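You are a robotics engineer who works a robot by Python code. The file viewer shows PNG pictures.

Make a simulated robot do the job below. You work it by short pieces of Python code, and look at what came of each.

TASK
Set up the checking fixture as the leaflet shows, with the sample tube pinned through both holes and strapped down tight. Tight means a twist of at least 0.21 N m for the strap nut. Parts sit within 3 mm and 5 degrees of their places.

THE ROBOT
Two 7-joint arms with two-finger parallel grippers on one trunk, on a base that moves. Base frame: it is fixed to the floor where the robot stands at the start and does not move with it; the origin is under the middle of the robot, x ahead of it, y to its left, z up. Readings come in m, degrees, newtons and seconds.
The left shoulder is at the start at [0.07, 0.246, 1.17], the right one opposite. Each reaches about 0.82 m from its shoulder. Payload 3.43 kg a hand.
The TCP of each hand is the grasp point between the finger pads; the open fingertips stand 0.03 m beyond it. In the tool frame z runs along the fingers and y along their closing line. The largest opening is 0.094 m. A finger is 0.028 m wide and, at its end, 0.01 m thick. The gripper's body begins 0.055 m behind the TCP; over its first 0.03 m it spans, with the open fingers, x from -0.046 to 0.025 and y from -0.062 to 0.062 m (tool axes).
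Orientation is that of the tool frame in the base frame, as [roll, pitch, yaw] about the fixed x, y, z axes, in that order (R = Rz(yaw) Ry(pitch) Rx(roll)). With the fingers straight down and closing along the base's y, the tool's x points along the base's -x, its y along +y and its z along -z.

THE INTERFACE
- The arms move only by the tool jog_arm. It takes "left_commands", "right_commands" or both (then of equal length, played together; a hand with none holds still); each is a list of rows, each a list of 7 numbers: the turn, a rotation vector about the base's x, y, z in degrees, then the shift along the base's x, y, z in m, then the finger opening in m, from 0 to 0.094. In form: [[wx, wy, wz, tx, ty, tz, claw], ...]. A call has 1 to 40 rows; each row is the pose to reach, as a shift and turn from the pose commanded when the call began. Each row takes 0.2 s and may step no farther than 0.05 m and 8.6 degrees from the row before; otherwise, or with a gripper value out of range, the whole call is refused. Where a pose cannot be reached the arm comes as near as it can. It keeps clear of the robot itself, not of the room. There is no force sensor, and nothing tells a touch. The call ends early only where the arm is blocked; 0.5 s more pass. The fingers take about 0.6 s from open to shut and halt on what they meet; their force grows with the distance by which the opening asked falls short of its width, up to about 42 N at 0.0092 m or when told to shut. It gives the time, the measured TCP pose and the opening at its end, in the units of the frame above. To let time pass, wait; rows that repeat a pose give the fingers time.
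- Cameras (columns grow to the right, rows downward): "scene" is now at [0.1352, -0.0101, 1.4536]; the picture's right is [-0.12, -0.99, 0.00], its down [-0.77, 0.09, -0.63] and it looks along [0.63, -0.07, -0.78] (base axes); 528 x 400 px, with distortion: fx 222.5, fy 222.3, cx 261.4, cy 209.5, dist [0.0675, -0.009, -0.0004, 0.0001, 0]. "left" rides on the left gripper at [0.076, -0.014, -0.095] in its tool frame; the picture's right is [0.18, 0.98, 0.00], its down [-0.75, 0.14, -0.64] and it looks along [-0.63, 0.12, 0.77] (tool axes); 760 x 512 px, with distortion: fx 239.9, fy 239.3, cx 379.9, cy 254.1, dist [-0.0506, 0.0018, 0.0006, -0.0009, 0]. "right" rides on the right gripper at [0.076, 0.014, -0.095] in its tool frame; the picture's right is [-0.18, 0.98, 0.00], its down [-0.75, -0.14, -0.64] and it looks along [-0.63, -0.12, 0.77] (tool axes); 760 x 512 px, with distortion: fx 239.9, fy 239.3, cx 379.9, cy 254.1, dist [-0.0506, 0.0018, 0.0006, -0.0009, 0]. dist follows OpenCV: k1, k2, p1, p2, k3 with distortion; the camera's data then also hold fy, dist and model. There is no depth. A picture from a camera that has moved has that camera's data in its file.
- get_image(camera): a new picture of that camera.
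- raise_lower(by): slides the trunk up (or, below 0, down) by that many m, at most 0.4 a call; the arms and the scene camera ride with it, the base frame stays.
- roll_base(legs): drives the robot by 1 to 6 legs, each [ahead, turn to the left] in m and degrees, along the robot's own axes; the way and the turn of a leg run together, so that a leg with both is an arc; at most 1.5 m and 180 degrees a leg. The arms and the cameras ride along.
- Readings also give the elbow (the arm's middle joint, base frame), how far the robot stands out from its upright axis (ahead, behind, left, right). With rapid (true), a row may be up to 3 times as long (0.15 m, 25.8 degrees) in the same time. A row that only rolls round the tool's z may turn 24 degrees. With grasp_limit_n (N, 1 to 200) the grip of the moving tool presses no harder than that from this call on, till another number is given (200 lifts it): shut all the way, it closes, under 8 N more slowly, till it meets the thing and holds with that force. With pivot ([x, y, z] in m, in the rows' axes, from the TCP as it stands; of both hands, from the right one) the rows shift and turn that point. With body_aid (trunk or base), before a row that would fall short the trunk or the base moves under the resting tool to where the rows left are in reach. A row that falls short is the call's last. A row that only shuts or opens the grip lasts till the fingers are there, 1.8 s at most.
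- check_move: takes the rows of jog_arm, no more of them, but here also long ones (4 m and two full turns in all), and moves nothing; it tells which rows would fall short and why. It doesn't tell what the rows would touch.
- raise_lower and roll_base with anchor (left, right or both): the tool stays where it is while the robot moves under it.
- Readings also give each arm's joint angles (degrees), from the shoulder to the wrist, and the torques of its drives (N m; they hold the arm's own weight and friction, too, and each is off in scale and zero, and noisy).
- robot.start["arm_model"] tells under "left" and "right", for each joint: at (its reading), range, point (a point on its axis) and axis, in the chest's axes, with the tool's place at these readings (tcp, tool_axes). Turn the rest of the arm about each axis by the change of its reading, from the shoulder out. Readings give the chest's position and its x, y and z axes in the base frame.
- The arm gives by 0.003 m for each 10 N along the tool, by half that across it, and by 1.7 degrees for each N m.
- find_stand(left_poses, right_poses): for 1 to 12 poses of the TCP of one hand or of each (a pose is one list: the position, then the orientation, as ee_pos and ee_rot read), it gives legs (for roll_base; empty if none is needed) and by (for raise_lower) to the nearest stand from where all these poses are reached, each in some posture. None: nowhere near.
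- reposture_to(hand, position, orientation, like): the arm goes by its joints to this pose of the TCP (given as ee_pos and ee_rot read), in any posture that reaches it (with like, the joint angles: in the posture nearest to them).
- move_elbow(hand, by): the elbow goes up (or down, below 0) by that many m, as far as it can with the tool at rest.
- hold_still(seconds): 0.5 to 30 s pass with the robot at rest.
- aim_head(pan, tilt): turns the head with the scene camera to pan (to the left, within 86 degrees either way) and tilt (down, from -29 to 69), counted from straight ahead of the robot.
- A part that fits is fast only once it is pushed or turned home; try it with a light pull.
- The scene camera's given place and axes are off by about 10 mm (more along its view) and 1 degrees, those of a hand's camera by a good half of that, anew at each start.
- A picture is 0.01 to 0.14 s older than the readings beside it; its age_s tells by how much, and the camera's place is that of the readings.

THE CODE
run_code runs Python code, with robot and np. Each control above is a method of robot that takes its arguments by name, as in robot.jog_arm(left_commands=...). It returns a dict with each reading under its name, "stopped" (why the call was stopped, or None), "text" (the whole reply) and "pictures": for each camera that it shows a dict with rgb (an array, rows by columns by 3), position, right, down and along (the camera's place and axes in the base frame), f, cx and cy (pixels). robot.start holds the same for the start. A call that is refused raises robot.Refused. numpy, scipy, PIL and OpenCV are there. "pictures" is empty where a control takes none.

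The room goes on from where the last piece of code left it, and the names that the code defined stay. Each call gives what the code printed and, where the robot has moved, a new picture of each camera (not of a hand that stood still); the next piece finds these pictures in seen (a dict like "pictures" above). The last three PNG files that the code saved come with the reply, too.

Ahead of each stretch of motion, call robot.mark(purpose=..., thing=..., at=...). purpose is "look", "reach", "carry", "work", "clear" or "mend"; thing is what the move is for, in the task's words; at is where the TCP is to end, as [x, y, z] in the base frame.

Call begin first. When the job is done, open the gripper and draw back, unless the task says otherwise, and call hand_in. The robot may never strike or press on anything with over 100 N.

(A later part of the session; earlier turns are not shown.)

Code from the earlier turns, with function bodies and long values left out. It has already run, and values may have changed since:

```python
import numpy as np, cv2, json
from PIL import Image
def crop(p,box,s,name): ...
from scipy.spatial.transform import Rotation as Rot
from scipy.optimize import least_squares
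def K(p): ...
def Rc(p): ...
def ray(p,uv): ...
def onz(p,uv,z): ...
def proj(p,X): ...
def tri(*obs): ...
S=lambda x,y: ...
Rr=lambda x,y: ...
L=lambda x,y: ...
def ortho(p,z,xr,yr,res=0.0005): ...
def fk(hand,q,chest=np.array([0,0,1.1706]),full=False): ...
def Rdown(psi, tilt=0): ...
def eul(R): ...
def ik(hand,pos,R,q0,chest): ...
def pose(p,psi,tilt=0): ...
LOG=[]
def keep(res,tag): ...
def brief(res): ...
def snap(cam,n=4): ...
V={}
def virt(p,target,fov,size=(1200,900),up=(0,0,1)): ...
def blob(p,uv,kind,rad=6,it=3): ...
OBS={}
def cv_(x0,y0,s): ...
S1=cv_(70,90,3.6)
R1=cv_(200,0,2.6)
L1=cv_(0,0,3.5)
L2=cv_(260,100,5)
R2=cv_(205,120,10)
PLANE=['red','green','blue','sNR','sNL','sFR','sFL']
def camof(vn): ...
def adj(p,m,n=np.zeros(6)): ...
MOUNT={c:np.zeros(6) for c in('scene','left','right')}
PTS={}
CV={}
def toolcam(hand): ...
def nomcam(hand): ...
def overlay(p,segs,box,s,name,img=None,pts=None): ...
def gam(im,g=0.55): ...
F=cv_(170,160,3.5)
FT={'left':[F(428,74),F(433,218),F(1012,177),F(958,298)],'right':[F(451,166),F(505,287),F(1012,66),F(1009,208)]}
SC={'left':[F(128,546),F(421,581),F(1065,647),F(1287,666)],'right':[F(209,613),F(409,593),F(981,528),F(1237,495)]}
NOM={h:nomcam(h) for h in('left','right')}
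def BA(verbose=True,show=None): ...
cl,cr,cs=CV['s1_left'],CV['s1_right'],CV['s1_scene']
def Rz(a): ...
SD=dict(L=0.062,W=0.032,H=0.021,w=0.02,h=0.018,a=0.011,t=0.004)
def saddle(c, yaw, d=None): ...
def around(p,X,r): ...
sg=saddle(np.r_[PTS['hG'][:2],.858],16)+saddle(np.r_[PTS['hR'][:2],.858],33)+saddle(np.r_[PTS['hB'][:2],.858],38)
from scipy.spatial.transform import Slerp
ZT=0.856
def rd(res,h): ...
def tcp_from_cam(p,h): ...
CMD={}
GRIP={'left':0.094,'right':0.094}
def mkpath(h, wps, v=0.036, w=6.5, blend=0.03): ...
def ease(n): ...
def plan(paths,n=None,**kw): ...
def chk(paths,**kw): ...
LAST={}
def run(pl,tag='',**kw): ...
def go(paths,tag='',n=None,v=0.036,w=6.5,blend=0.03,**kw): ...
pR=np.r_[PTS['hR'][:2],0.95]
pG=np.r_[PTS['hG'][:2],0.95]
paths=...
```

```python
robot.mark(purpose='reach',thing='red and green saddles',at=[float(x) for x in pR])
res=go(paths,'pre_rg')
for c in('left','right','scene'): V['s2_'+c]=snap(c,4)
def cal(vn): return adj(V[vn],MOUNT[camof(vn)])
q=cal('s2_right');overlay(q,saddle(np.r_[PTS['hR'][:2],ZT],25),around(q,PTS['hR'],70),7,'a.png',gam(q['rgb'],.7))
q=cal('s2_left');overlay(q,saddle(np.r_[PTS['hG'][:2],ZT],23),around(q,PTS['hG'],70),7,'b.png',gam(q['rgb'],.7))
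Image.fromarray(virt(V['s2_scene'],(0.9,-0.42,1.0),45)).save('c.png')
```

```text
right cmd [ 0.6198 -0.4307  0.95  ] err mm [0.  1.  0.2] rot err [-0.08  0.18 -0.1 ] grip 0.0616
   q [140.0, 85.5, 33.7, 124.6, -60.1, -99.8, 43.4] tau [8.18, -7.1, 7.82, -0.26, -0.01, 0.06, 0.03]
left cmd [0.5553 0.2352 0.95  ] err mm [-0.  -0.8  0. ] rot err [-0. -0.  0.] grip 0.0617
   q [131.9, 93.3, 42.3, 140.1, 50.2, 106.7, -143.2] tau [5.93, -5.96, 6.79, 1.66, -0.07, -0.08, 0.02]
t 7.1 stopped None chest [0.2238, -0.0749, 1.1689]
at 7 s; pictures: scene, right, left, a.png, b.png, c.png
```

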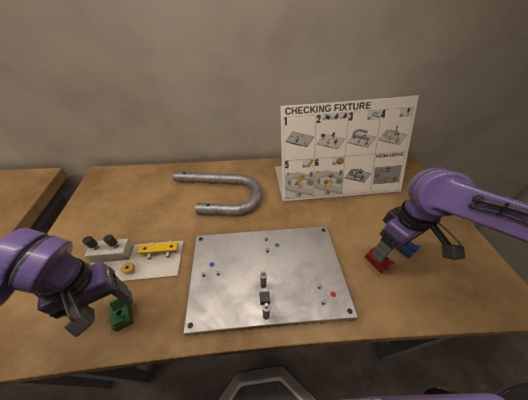

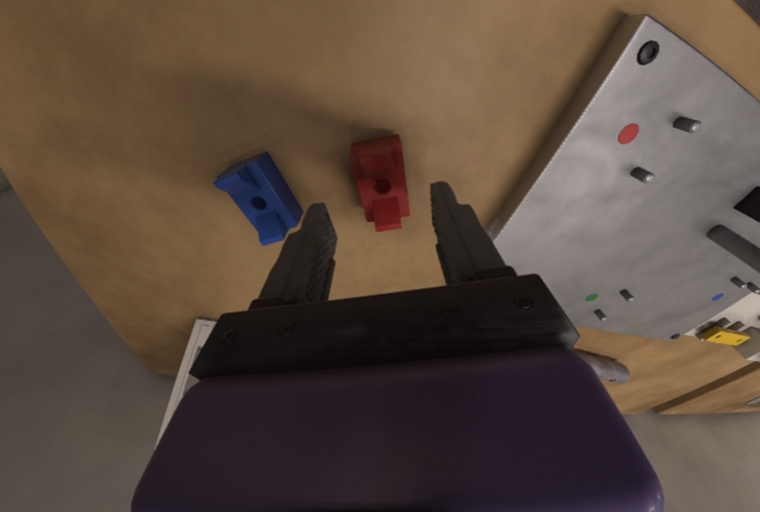

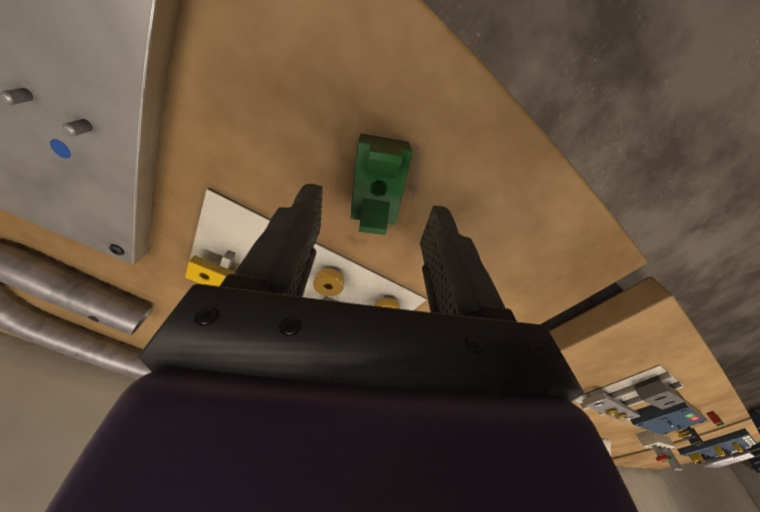

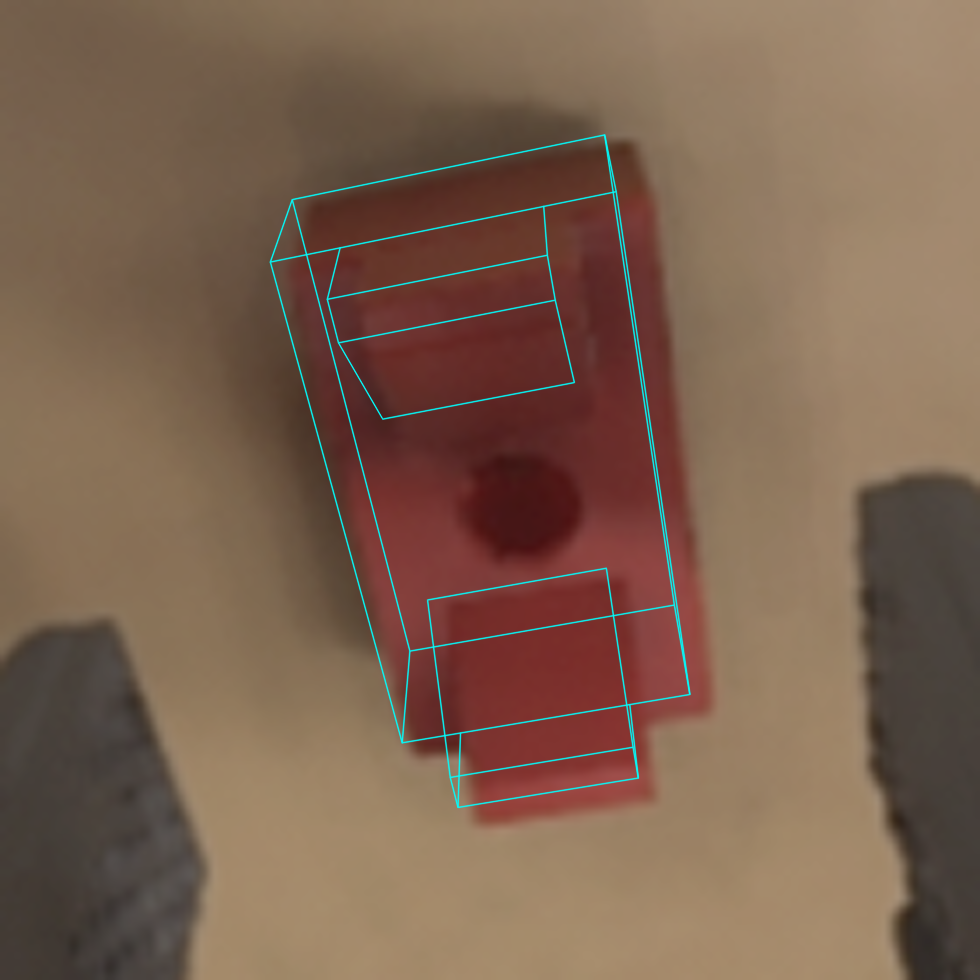

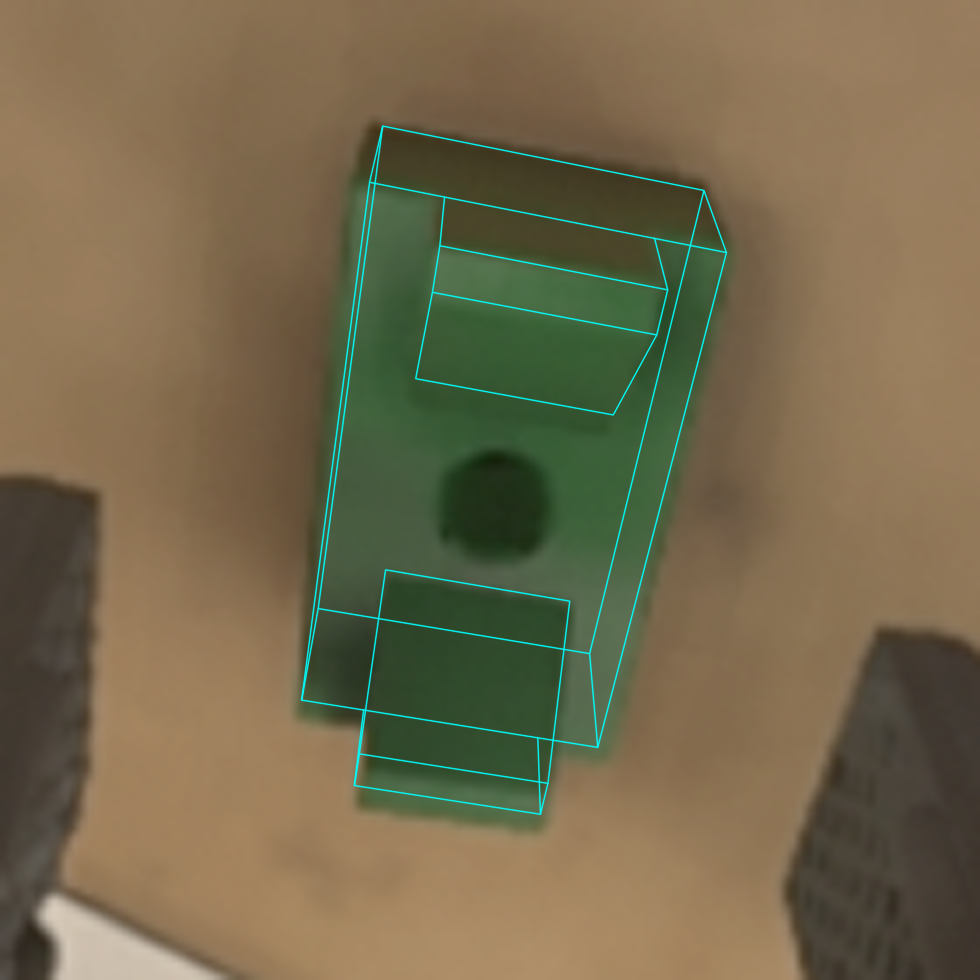

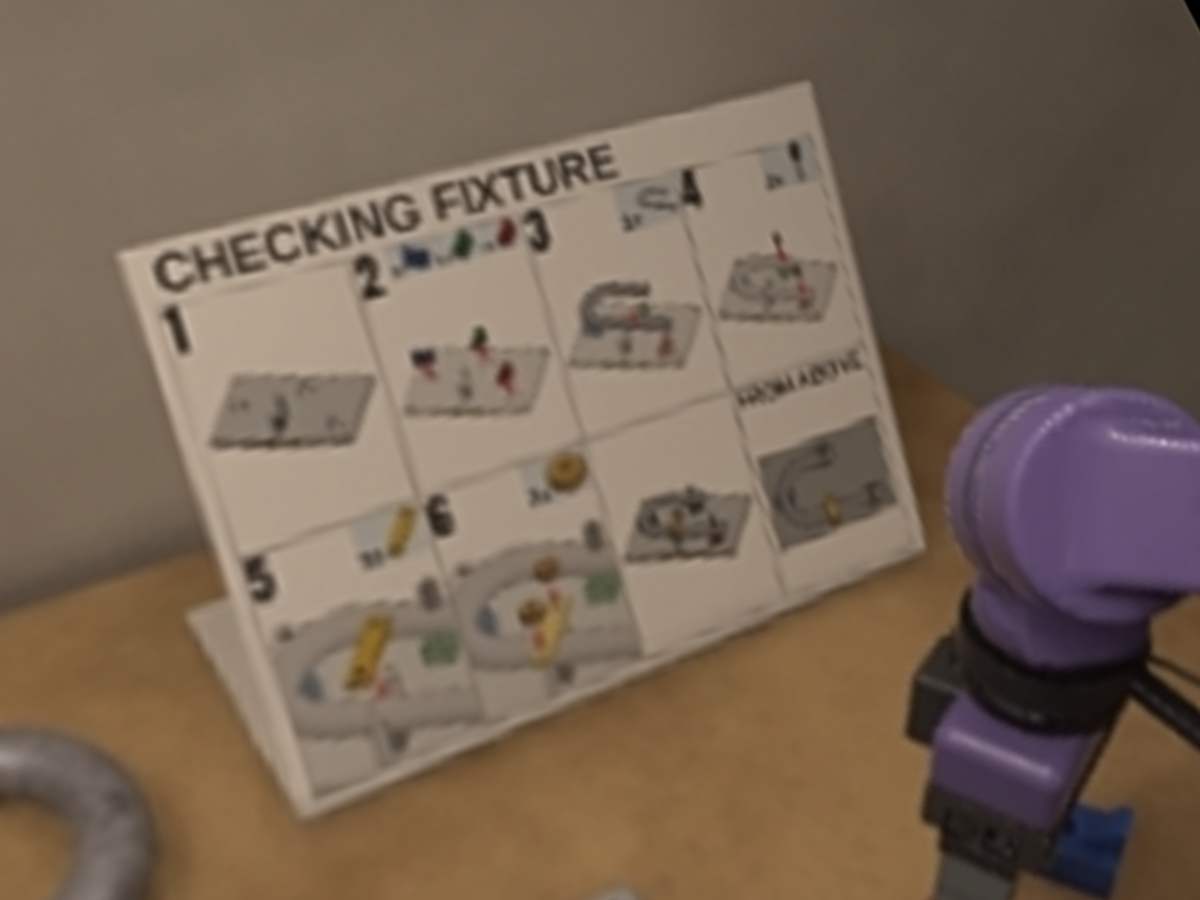

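```python
print(res['left_elbow'],res['right_elbow'])
def autoobs(vn,keys,rads):
    q=cal(vn);OBS.setdefault(vn,{})
    for k,rad in zip(keys,rads):
        uv=proj(q,PTS[k])[0];b=blob(V[vn],uv,'col' if k in PLANE[:3] else 'dark',rad,it=5)
        print(vn,k,np.round(uv,1),None if b is None else np.round(np.array(b)-uv,1))
        if b is not None: OBS[vn][k]=b
autoobs('s2_right',['red','green','blue','sNR','hR','hB'],[15,9,7,16,11,10])
autoobs('s2_left',['blue','sFL','hG','n1','tS'],[15,10,11,5,6])
autoobs('s2_scene',['red','green','blue','sNR','sNL','sFL','sFR','stL','stR','tS','tL'],[4]*7+[2]*4)
A1=overlay(cal('s2_right'),[],(570,90,760,340),5,'a.png',gam(V['s2_right']['rgb'],.8),pts=[PTS[k] for k in('dR1','dR2','dG1','dB1','dB2')])
A2=overlay(cal('s2_left'),[],(0,70,240,370),4,'b.png',gam(V['s2_left']['rgb'],.8),pts=[PTS[k] for k in('dB1','dB2','stR','tS')])
```

```text
[0.31, 0.4606, 1.1557] [0.3405, -0.6082, 1.1836]
s2_right red [627.1 131.8] [1.  1.5]
s2_right green [591.  297.3] [ 0.1 -0.2]
s2_right blue [717.5 296.8] [-0.4 -0.2]
s2_right sNR [646.3  49.8] [1.4 2.3]
s2_right hR [378.6 184.7] [ 2.8 -1.1]
s2_right hB [255.3 200.9] [3.3 1.8]
s2_left blue [ 59.1 146.9] [0.8 1.4]
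s2_left sFL [115.7 247.9] [0.5 1.3]
s2_left hG [378.4 186.7] [-0.   0.9]
s2_left n1 [327.1 284.5] [0.7 1.5]
s2_left tS [ 92.7 317.3] [0.4 1. ]
s2_scene red [332.7 294.1] [ 0.1 -0.1]
s2_scene green [276.7 244.7] [-0.2 -0.1]
s2_scene blue [211.5 264.1] [-0.2 -0.1]
s2_scene sNR [349.3 310.7] [-0.  0.]
s2_scene sNL [190.  325.1] [-0.  -0.1]
s2_scene sFL [200.4 238.5] [-0. -0.]
s2_scene sFR [323.2 229.8] [-0.1  0. ]
s2_scene stL [144.4 248. ] [-0.  0.]
s2_scene stR [170.9 245.9] [0. 0.]
s2_scene tS [207.6 204.7] [-0.1 -0.2]
s2_scene tL [184.1 172.7] [-0.1 -0.2]
at 7 s; pictures: a.png, b.png
```

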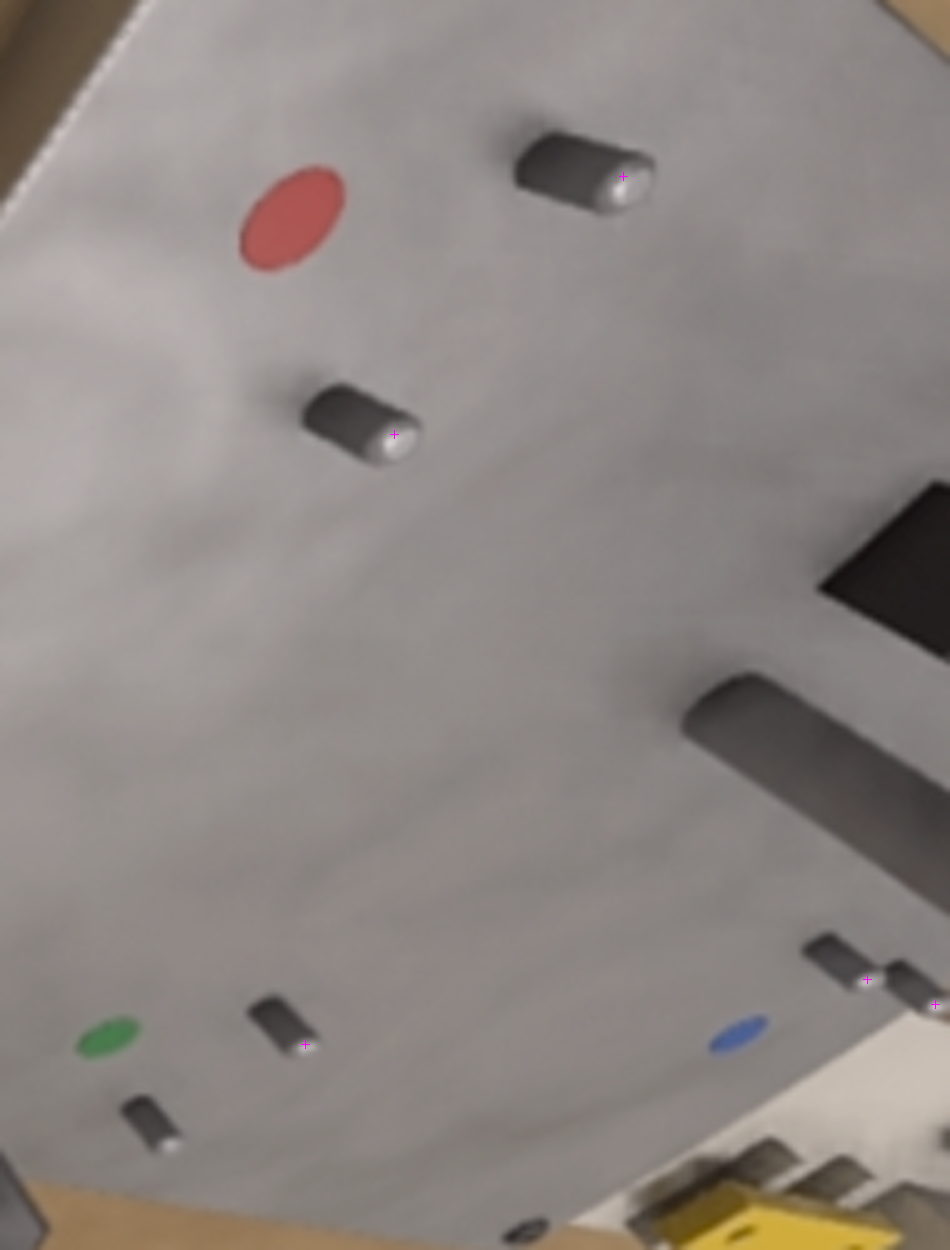

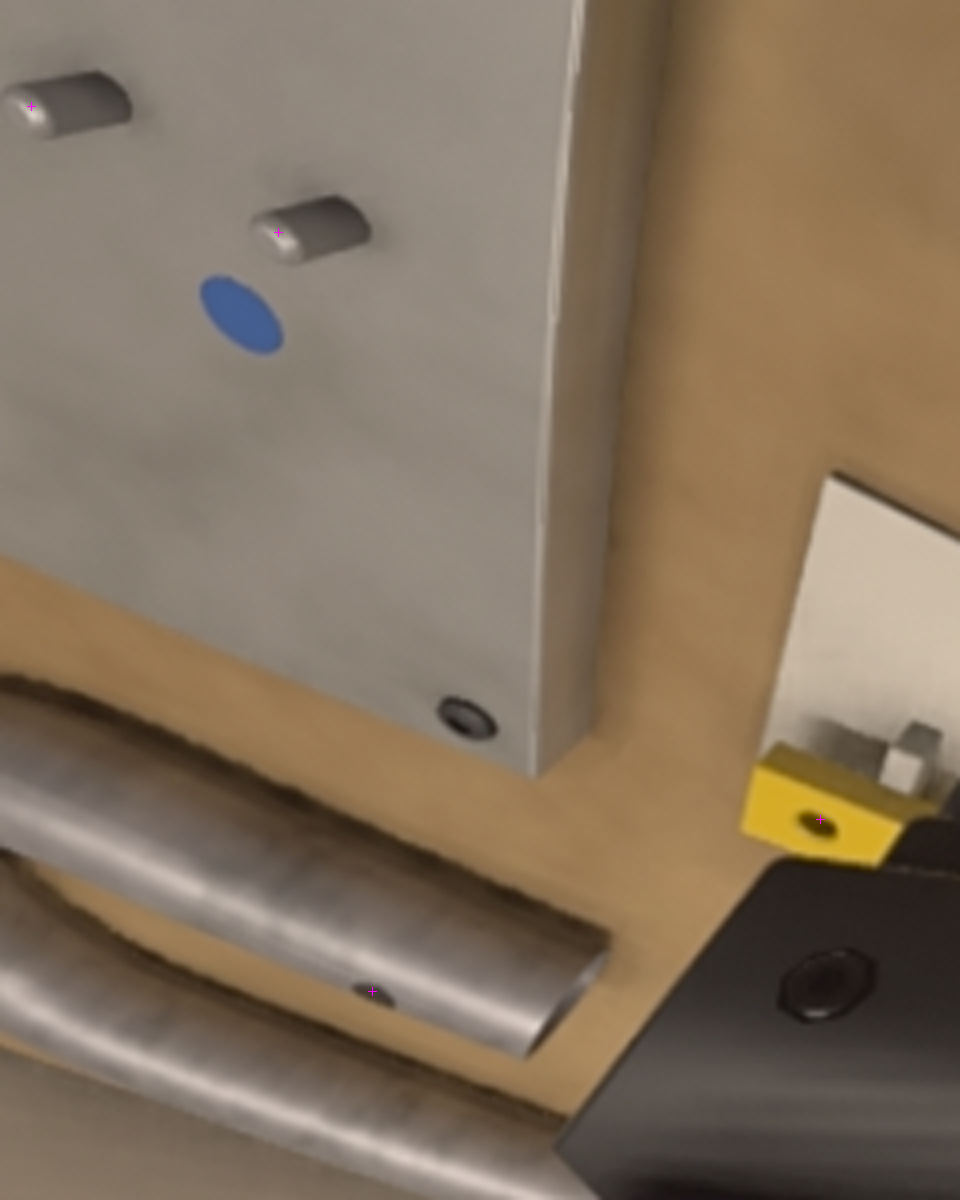

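```python
OBS['s2_right'].update(dR1=A1(631,186),dR2=A1(399,441),dG1=A1(307,1047),dG2=A1(169,1144),dB1=A1(870,980))
OBS['s2_left'].update(dB1=A2(23,113),dB2=A2(271,240),stR=A2(817,825),tS=A2(373,995))
OBS['s1_scene'].update(dG2=S1(707,534))
OBS['s0_right'].update(dG2=Rr(441,486))
def fuse(p,h,res,wc=1.):
    a,Ra=rd(res,h);b,Rb=tcp_from_cam(p,h);c,Rc_=CMD[h]
    t=(a+b+wc*c)/(2+wc);R=Rot.from_matrix([Ra,Rb,Rc_]).mean([1,1,wc+1e-9]).as_matrix()
    q=dict(p);n=NOM[h];q['position']=t+R@n['position'];q['right'],q['down'],q['along']=(R@Rc(n)).T
    q['tcp']=t;q['Rt']=R;return q
for h in('left','right'): V['s2_'+h]=fuse(V['s2_'+h],h,res)
BA()
def scorn(d):
    L_,W,H,w,h=[d[k] for k in 'L W H w h'.split()]
    # n: near the camera (-x), f: far; l: +y, r: -y; 0 bottom, 1 body top, 2 wedge top
    return {a+b+str(i):np.array([sx*L_/2,sy*(W if i<2 else w)/2,[0,H,H+h][i]]) for a,sx in(('n',-1),('f',1)) for b,sy in(('l',1),('r',-1)) for i in range(3)}|{'h':np.array([0,0,H])}
def mk(q,X,r,s):
    b=[int(x) for x in around(q,X,r)];return cv_(max(b[0],0),max(b[1],0),s)
```

```text
g [ 0.0237  0.0217  0.0394 -0.0627  0.0133  0.0474  0.03    0.0002]
scene [ 0.5698 -0.5369 -0.1145] [-4.2402  3.498  10.5854] sd [0.1765 0.1392 0.0916] [1.7235 2.0799 1.4914]
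left [ 0.4213  0.1288 -0.0144] [2.4831 2.1808 4.6631] sd [0.0956 0.0781 0.0675] [0.2193 0.6114 1.2462]
right [-0.5459  0.0642  0.3477] [-0.1366  2.8828 -1.9513] sd [0.0937 0.0756 0.0689] [0.2467 0.6148 1.2929]
blue [0.6511 0.0282 0.8775] [0.9 0.5 1.4]
dB1 [0.6203 0.0102 0.8904] [0.9 0.6 1.4]
dB2 [0.6216 0.0478 0.8902] [0.9 0.6 1.4]
dG1 [ 0.6724 -0.1267  0.8897] [1.  0.6 1.4]
dG2 [ 0.71   -0.129   0.8899] [1.1 0.8 1.5]
dR1 [ 0.5202 -0.2429  0.8905] [0.9 0.5 1.4]
dR2 [ 0.5579 -0.2437  0.8903] [0.9 0.5 1.4]
green [ 0.6912 -0.1577  0.8774] [0.9 0.5 1.4]
hB [ 0.655  -0.519   0.8809] [1.2 0.9 1.6]
hG [0.5544 0.2351 0.8805] [1.  0.8 1.5]
hR [ 0.6188 -0.4295  0.8792] [1.  0.7 1.5]
n1 [0.6701 0.2508 0.878 ] [1.2 0.9 1.5]
n2 [0.6751 0.3269 0.8771] [1.3 1.3 1.7]
red [ 0.5383 -0.2736  0.8775] [0.9 0.5 1.4]
sFL [0.737  0.0639 0.878 ] [1.1 0.6 1.4]
sFR [ 0.7271 -0.3055  0.8779] [1.1 0.7 1.4]
sNL [0.5072 0.07   0.878 ] [0.9 0.6 1.4]
sNR [ 0.4977 -0.2994  0.8779] [0.9 0.6 1.4]
st2 [ 0.579  -0.1052  0.9571] [0.9 0.5 1.4]
stL [0.7209 0.2155 0.8824] [1.3 1.  1.6]
stR [0.719  0.1436 0.8829] [1.1 0.7 1.4]
tL [1.0233 0.1377 0.8923] [8.5 2.7 6.6]
tS [0.8532 0.0447 0.8954] [1.3 0.7 1.5]
s0_scene {} [ 0.1 -0.1  0.1]
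s0_right {} [ 1.   0.4 -0.1]
s0_left {} [-0.6 -0.2  0.2]
s1_scene {} [-0.1  0.1 -0. ]
s1_right {} [0.3 0.1 0.4]
s1_left {} [-0.7  0.8  0.2]
s2_right {'hR': 0.76} [-0.1 -0.4 -0.2]
s2_left {} [ 0.1 -0.6 -0.3]
s2_scene {} [ 0.   0.  -0.2]
left {1: 0.63, 2: 0.61, 3: 0.72} 
right {1: 0.72, 3: 0.66}
at 7 s; pictures: none, as the robot has not moved
```

```python
q=CV['s2_right'];A1=overlay(q,saddle(np.r_[PTS['hR'][:2],PTS['hR'][2]-SD['H']],26),around(q,PTS['hR'],60),9,'a.png',gam(q['rgb'],.7))
q=CV['s2_left'];A2=overlay(q,saddle(np.r_[PTS['hG'][:2],PTS['hG'][2]-SD['H']],23),around(q,PTS['hG'],60),9,'b.png',gam(q['rgb'],.7))
q=CV['s2_right'];A3=overlay(q,saddle(np.r_[PTS['hB'][:2],PTS['hB'][2]-SD['H']],33),around(q,PTS['hB'],60),9,'c.png',gam(q['rgb'],.7))
```

```text
at 7 s; pictures: a.png, b.png, c.png
```

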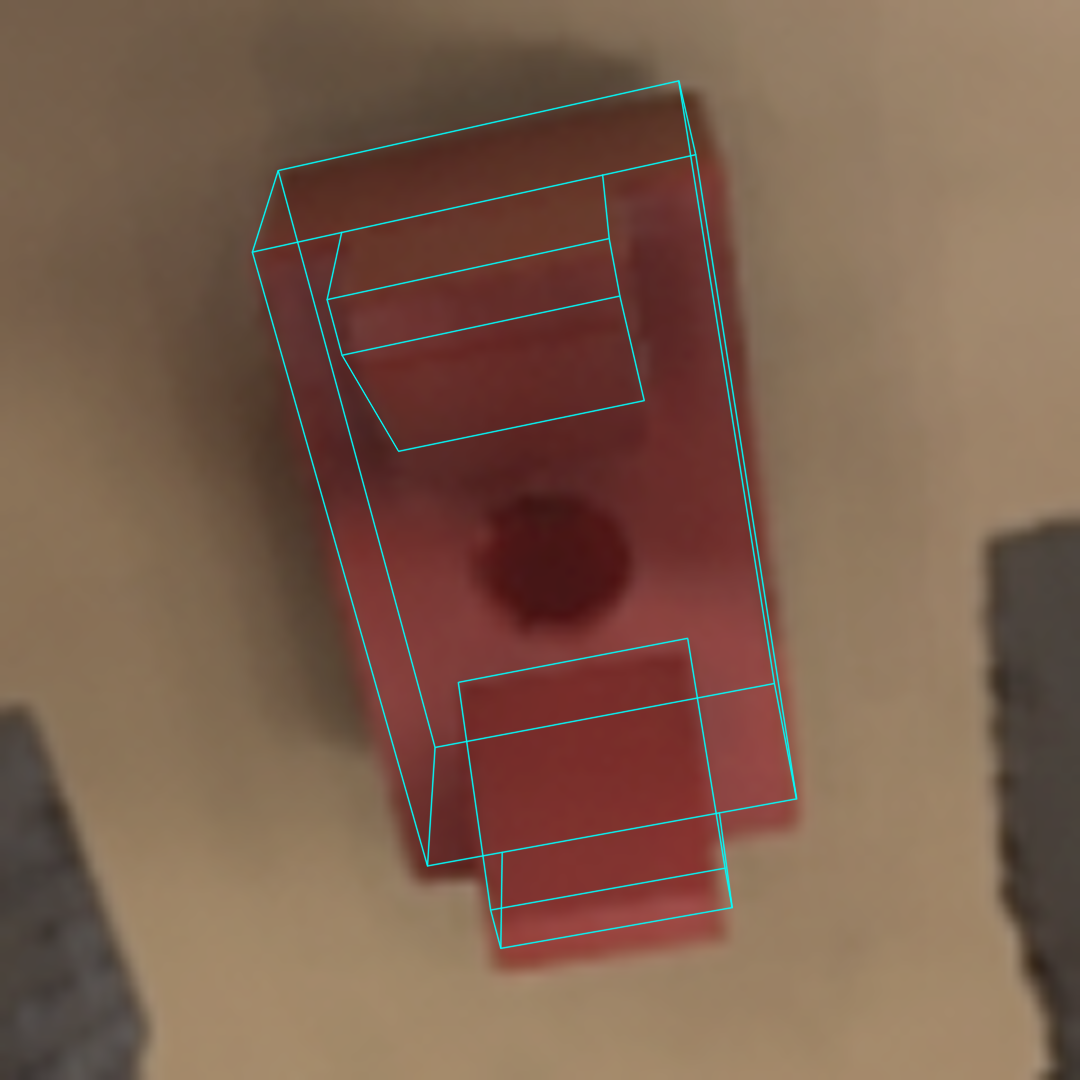

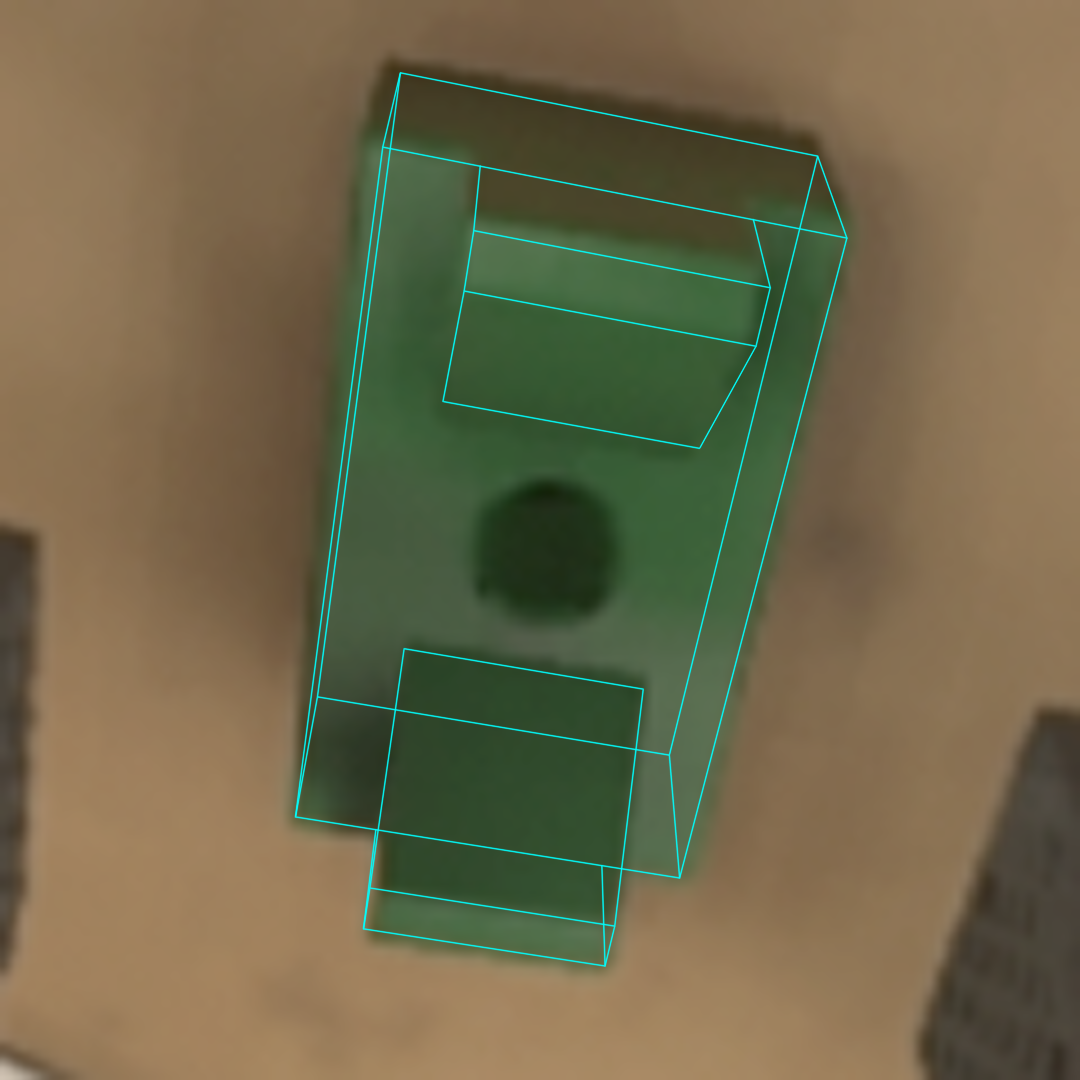

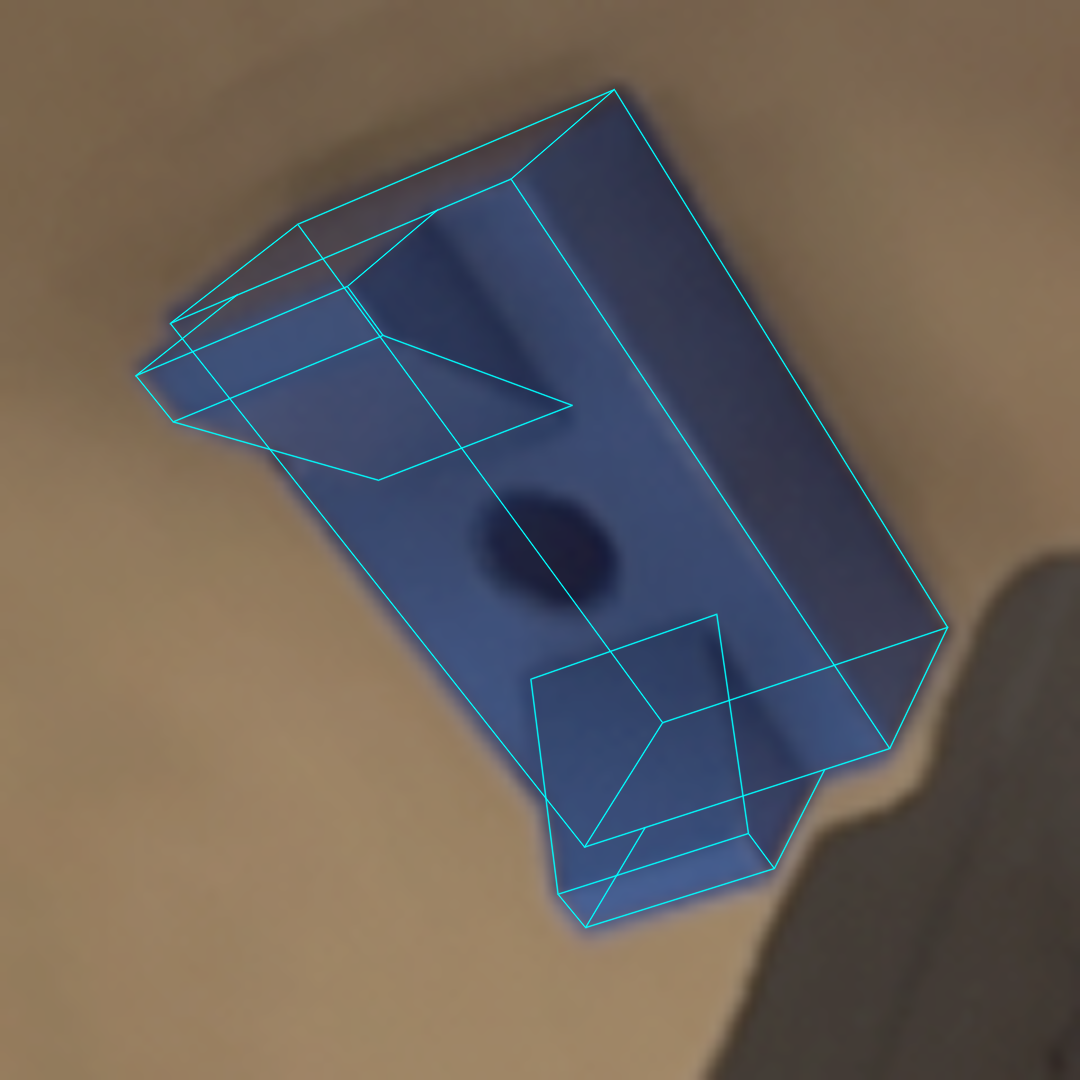

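```python
SO={'R':[(CV['s2_right'],{'nl0':A1(699,88),'nr0':A1(290,165),'nr1':A1(262,245),'fl1':A1(802,826),'fr1':A1(417,887),'fl2':A1(729,938),'fr2':A1(495,973),'h':A1(553,561)}),
 (CV['s1_right'],{'nl0':R2(737,117),'fl0':R2(1000,408),'nr2':R2(530,293),'fr2':R2(828,596),'h':R2(757,377)}),(CV['s1_left'],{'fl0':L1(273,470),'nl0':L1(172,346),'nr2':L1(47,386),'fr2':L1(159,514),'h':L1(151,435)})],
'G':[(CV['s2_left'],{'nr0':A2(390,58),'nl0':A2(815,133),'nl1':A2(846,218),'fr1':A2(297,822),'fl1':A2(690,883),'fr2':A2(369,937),'fl2':A2(608,972),'h':A2(547,553)}),(CV['s1_left'],{'nr0':L2(1027,168),'nl0':L2(1140,142),'fr0':L2(1027,340),'h':L2(1105,270)}),(CV['s1_right'],{'h':R1(1411,91)})],
'B':[(CV['s2_right'],{'nl0':A3(622,83),'fl0':A3(950,632),'fl1':A3(895,757),'fl2':A3(775,880),'fr2':A3(585,938),'nr2':A3(131,367),'nr1':A3(165,313),'h':A3(547,550)}),(CV['s1_right'],{'nl0':R2(315,457),'fl0':R2(607,683),'fr2':R2(447,884),'h':R2(360,693)}),(CV['s1_left'],{'fl0':L1(140,519),'nl0':L1(34,410),'fr2':L1(38,570)})]}
def f(x):
    d=dict(zip('L W H w h'.split(),x[:5]));C=scorn(d);out=[]
    for i,k in enumerate('RGB'):
        c=np.r_[x[6+3*i:8+3*i],x[5]];R=Rz(x[8+3*i]*1000)
        for q,o in SO[k]: out.append((proj(q,[R@C[j]+c for j in o])-np.array(list(o.values()))).ravel())
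    return np.concatenate(out)
r_=least_squares(f,[.056,.034,.022,.02,.0155,.857,.619,-.43,.025,.554,.235,.023,.655,-.519,.033],x_scale=1e-3,loss='soft_l1',f_scale=.5);print(r_.x,np.std(r_.fun))
SD.update(dict(zip('L W H w h'.split(),r_.x[:5])));ZT=r_.x[5]
SP={k:(r_.x[6+3*i:8+3*i],r_.x[8+3*i]*1000) for i,k in enumerate('RGB')};print(SP)
```

```text
[ 0.0574  0.0346  0.0228  0.0199  0.0157  0.8577  0.6194 -0.4288  0.024   0.5542  0.235   0.0241  0.6555 -0.5192  0.0321] 0.3217904590730134
{'R': (array([ 0.6194, -0.4288]), np.float64(24.042759116445033)), 'G': (array([0.5542, 0.235 ]), np.float64(24.11141751989326)), 'B': (array([ 0.6555, -0.5192]), np.float64(32.06535045138179))}
at 7 s; pictures: none, as the robot has not moved
```

```python
zg=ZT+0.034
gR=np.r_[SP['R'][0],zg];gG=np.r_[SP['G'][0],zg]
robot.mark(purpose='reach',thing='red and green saddles',at=[float(x) for x in gR])
pl=plan({'right':[(gR,Rdown(SP['R'][1]),0.052)],'left':[(gG,Rdown(SP['G'][1]),0.052)]},v=0.02)
for h in pl: pl[h].append(pl[h][-1][:6]+[0.0])
res=run(pl,'grip_rg')
def shot(tag,cams,n=4):
    for c in cams:
        p=snap(c,n);V[tag+'_'+c]=p if c=='scene' else fuse(p,c,LAST['res'])
shot('s3',['left','right'])
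q=cal('s3_right');A1=overlay(q,saddle(np.r_[SP['R'][0],ZT],SP['R'][1]),around(q,PTS['hR'],90),6,'a.png',gam(q['rgb'],.7))
q=cal('s3_left');A2=overlay(q,saddle(np.r_[SP['G'][0],ZT],SP['G'][1]),around(q,PTS['hG'],90),6,'b.png',gam(q['rgb'],.7))
```

```text
right cmd [ 0.6194 -0.4288  0.8917] err mm [-0.1 -0.8  0.9] rot err [-0.14 -0.17  0.16] grip 0.0352
   q [132.7, 81.8, 29.7, 122.9, -70.6, -85.4, 39.7] tau [8.53, -5.65, 7.15, 0.32, -0.18, 0.12, -0.01]
left cmd [0.5542 0.235  0.8917] err mm [-0.4  1.5 -0.7] rot err [ 0.09  0.04 -0.11] grip 0.0352
   q [126.4, 90.6, 35.1, 137.8, 47.9, 93.3, -135.1] tau [6.19, -5.71, 6.75, 2.34, 0.01, -0.21, 0.05]
t 9.4 stopped None chest [0.2234, -0.0748, 1.169]
at 9 s; pictures: scene, right, left, a.png, b.png
```

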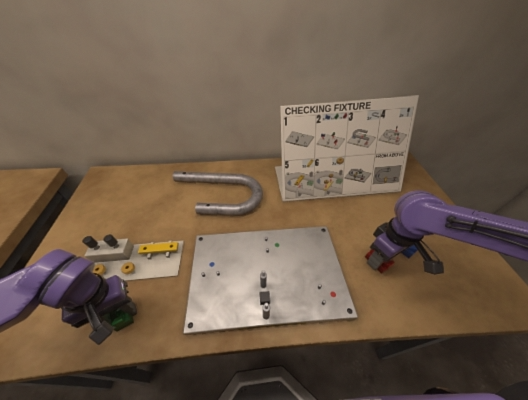

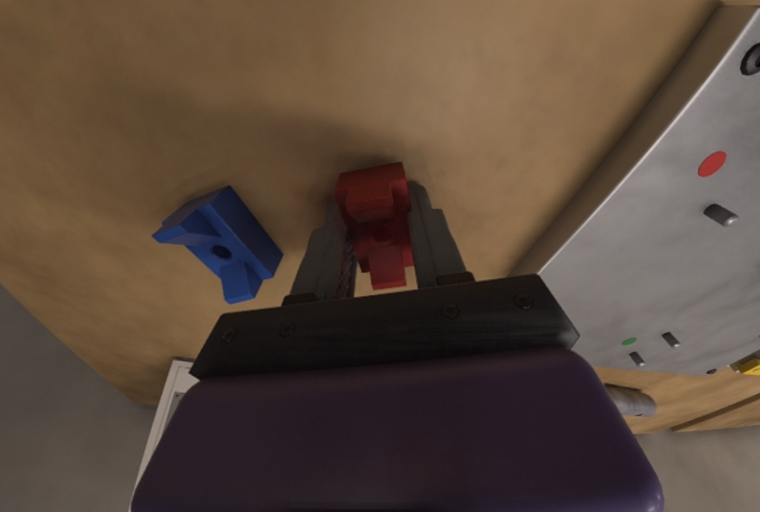

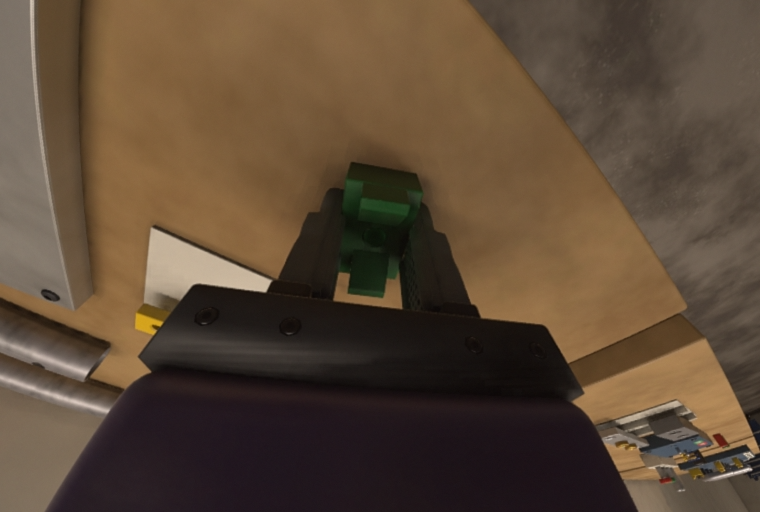

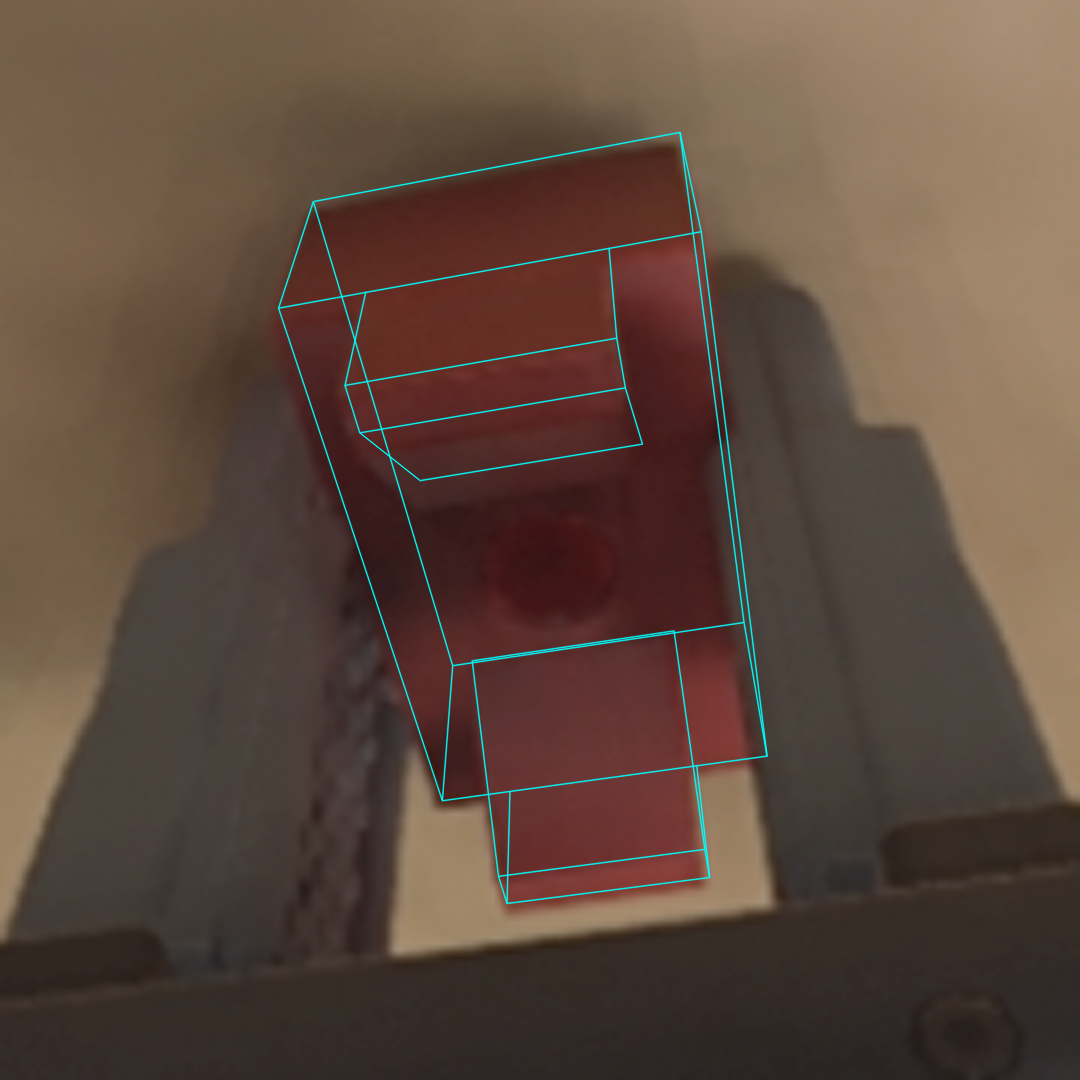

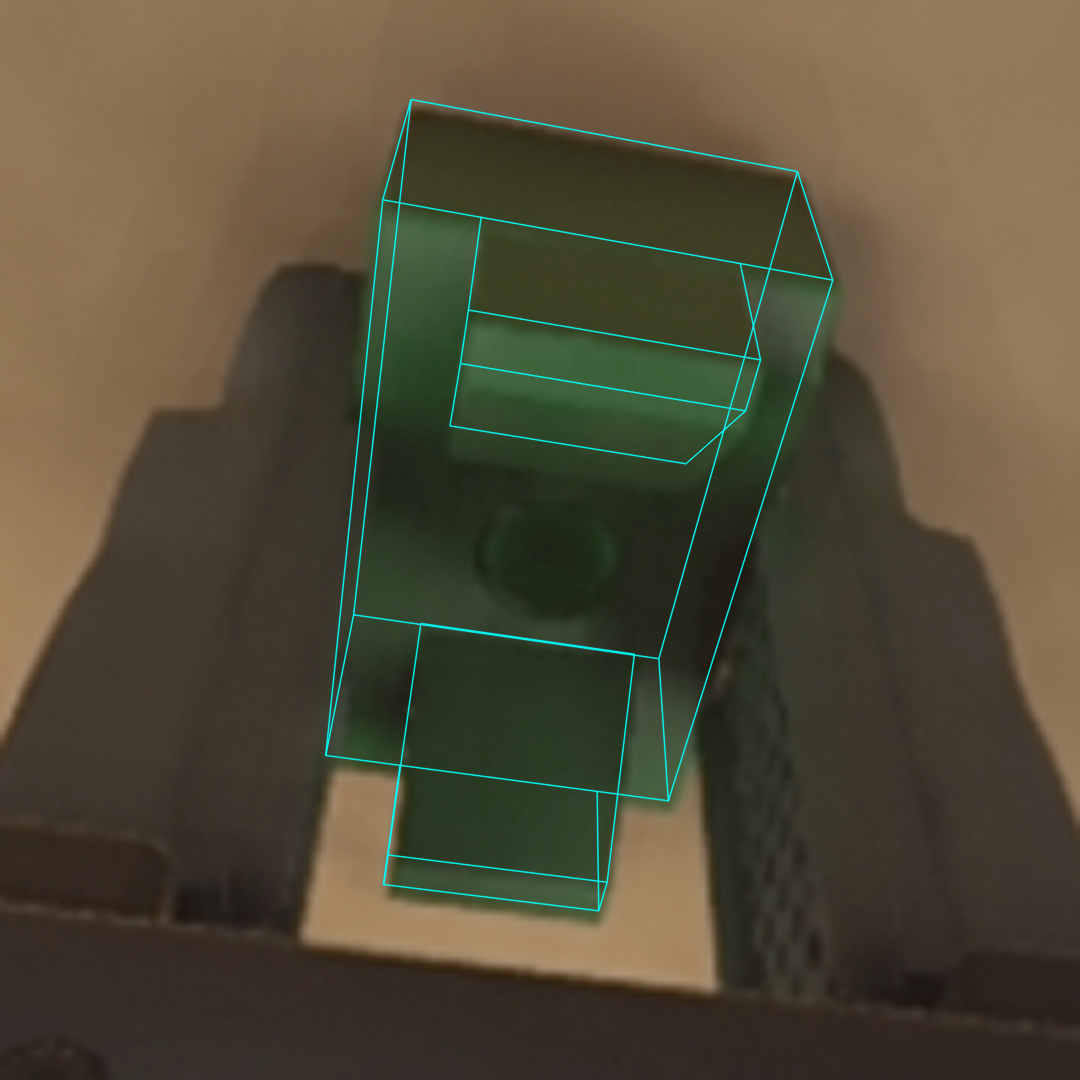

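```python
ZP=0.8775;PY=-1.5
dR=(PTS['dR1']+PTS['dR2'])/2
tgt=np.r_[dR[:2],ZP+0.034+0.013+0.035]
paths={'right':[(gR+[0,0,0.06],Rdown(24),0),(tgt+[0,0,0.004],Rdown(PY),0),(tgt,Rdown(PY),0)]}
pl=plan(paths);print(robot.check_move(right_commands=pl['right'])['text'])
robot.mark(purpose='carry',thing='red saddle',at=[float(x) for x in np.r_[dR[:2],ZP+0.034]])
res=run(pl,'pre_place_r');shot('s4',['right'])
q=cal('s4_right');A1=overlay(q,[],(280,100,480,300),6,'a.png',gam(q['rgb'],.7),pts=[PTS['dR1'],PTS['red']])
```

```text
every row is in reach
right cmd [ 0.539  -0.2433  0.9595] err mm [1.5 1.4 1.2] rot err [-0.01 -0.2  -0.  ] grip 0.0352
   q [133.8, 51.6, 43.9, 142.9, -59.7, -76.0, 101.8] tau [8.87, -2.62, 6.15, -2.02, 0.01, 0.17, 0.01]
t 12.5 stopped None chest [0.2252, -0.075, 1.1697]
at 12 s; pictures: scene, right, a.png
```

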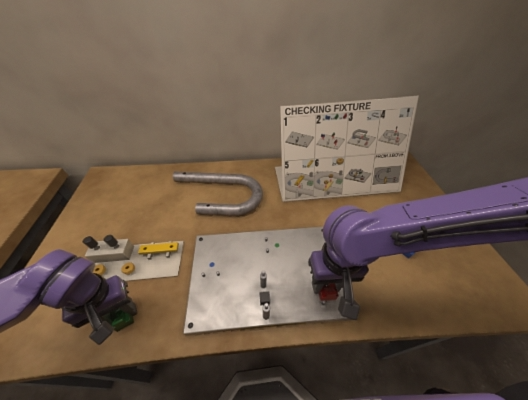

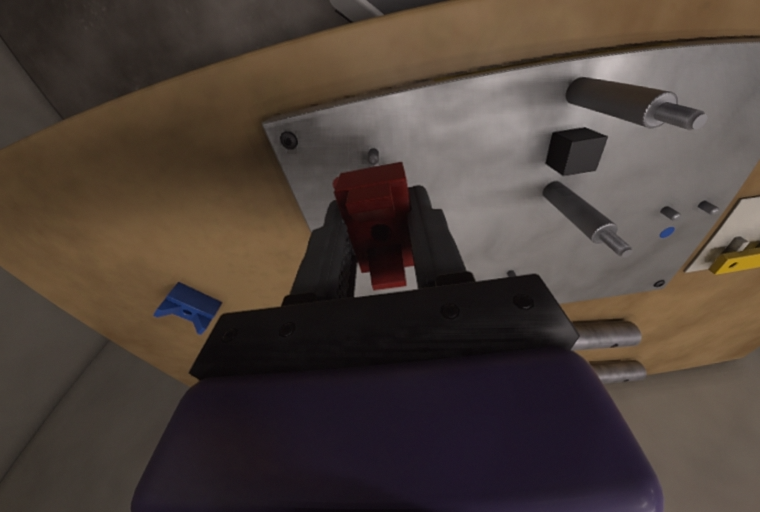

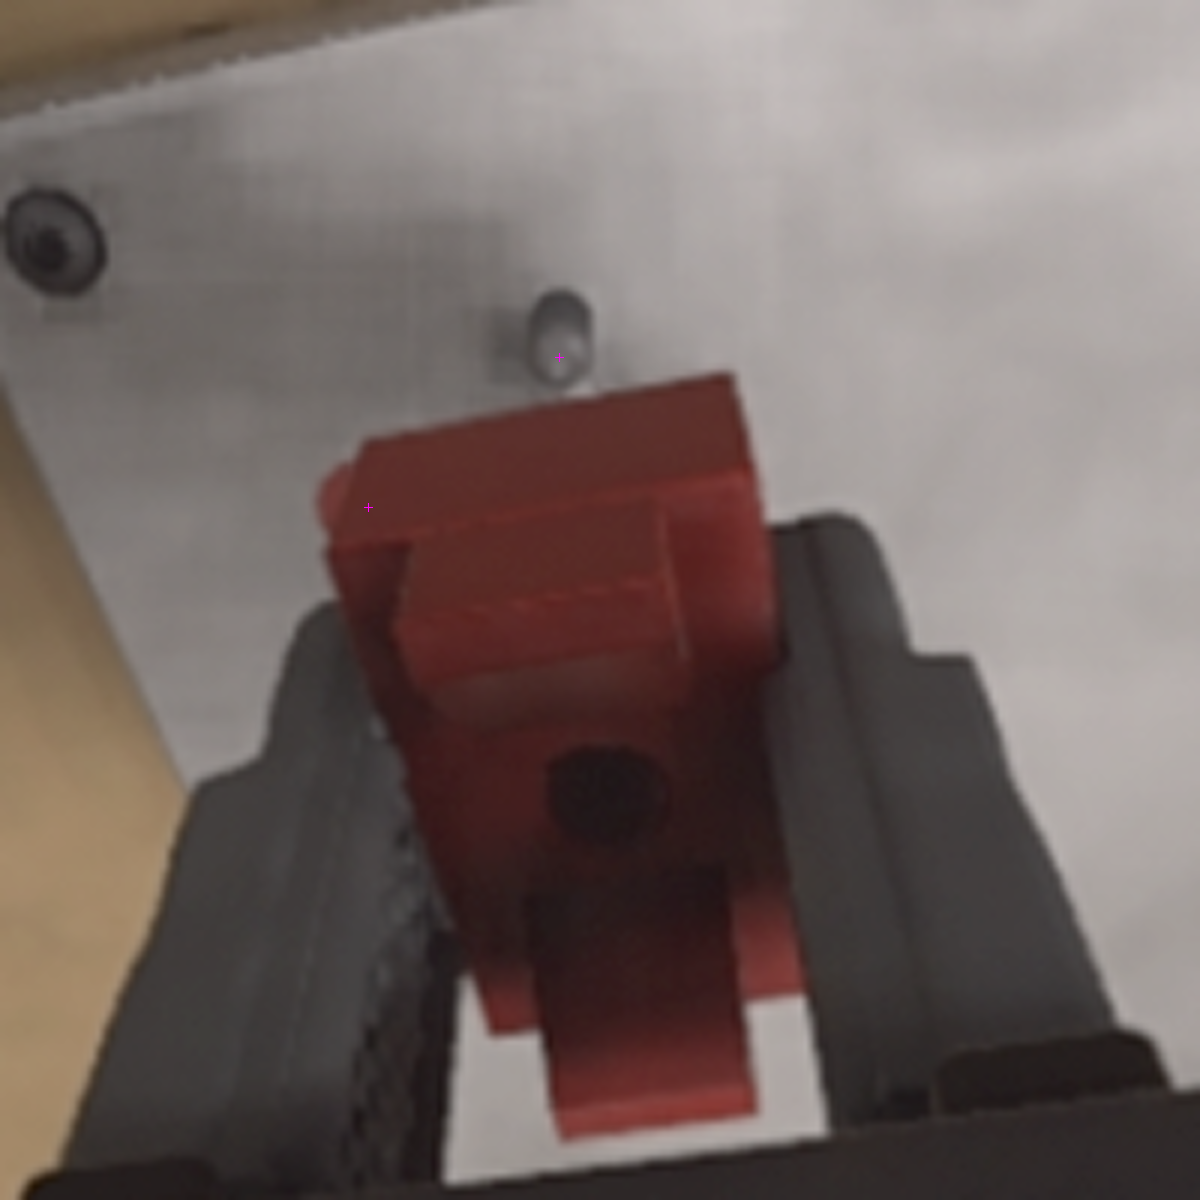

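```python
OBS['s4_right']=dict(sNR=A1(55,241),dR1=A1(562,355))
autoobs('s4_right',['blue','sFL','stR'],[10,7,5])
HR={'nl0':A1(733,373),'nr0':A1(365,440),'nr1':A1(328,548),'nl1':A1(753,470),'fr1':A1(492,1037),'fl2':A1(757,1112),'fr2':A1(562,1139),'h':A1(606,794)}
A2=overlay(q,[],(530,60,730,270),6,'a.png',gam(q['rgb'],.8),pts=[PTS['st2'],PTS['dB1'],PTS['dB2']])
A3=overlay(q,[],(355,135,395,175),20,'b.png',gam(q['rgb'],.8),pts=[PTS['dR1'],np.r_[PTS['dR1'][:2],ZP]])
A4=overlay(q,[],(560,300,680,400),8,'c.png',gam(q['rgb'],.8),pts=[PTS['tS'],PTS['tL']])
```

```text
s4_right blue [665.3 232.1] [ 1.3 -0.1]
s4_right sFL [657.7 283.3] [ 1.1 -0.1]
s4_right stR [731.4 264.9] [ 1.1 -0.4]
at 12 s; pictures: a.png, b.png, c.png
```

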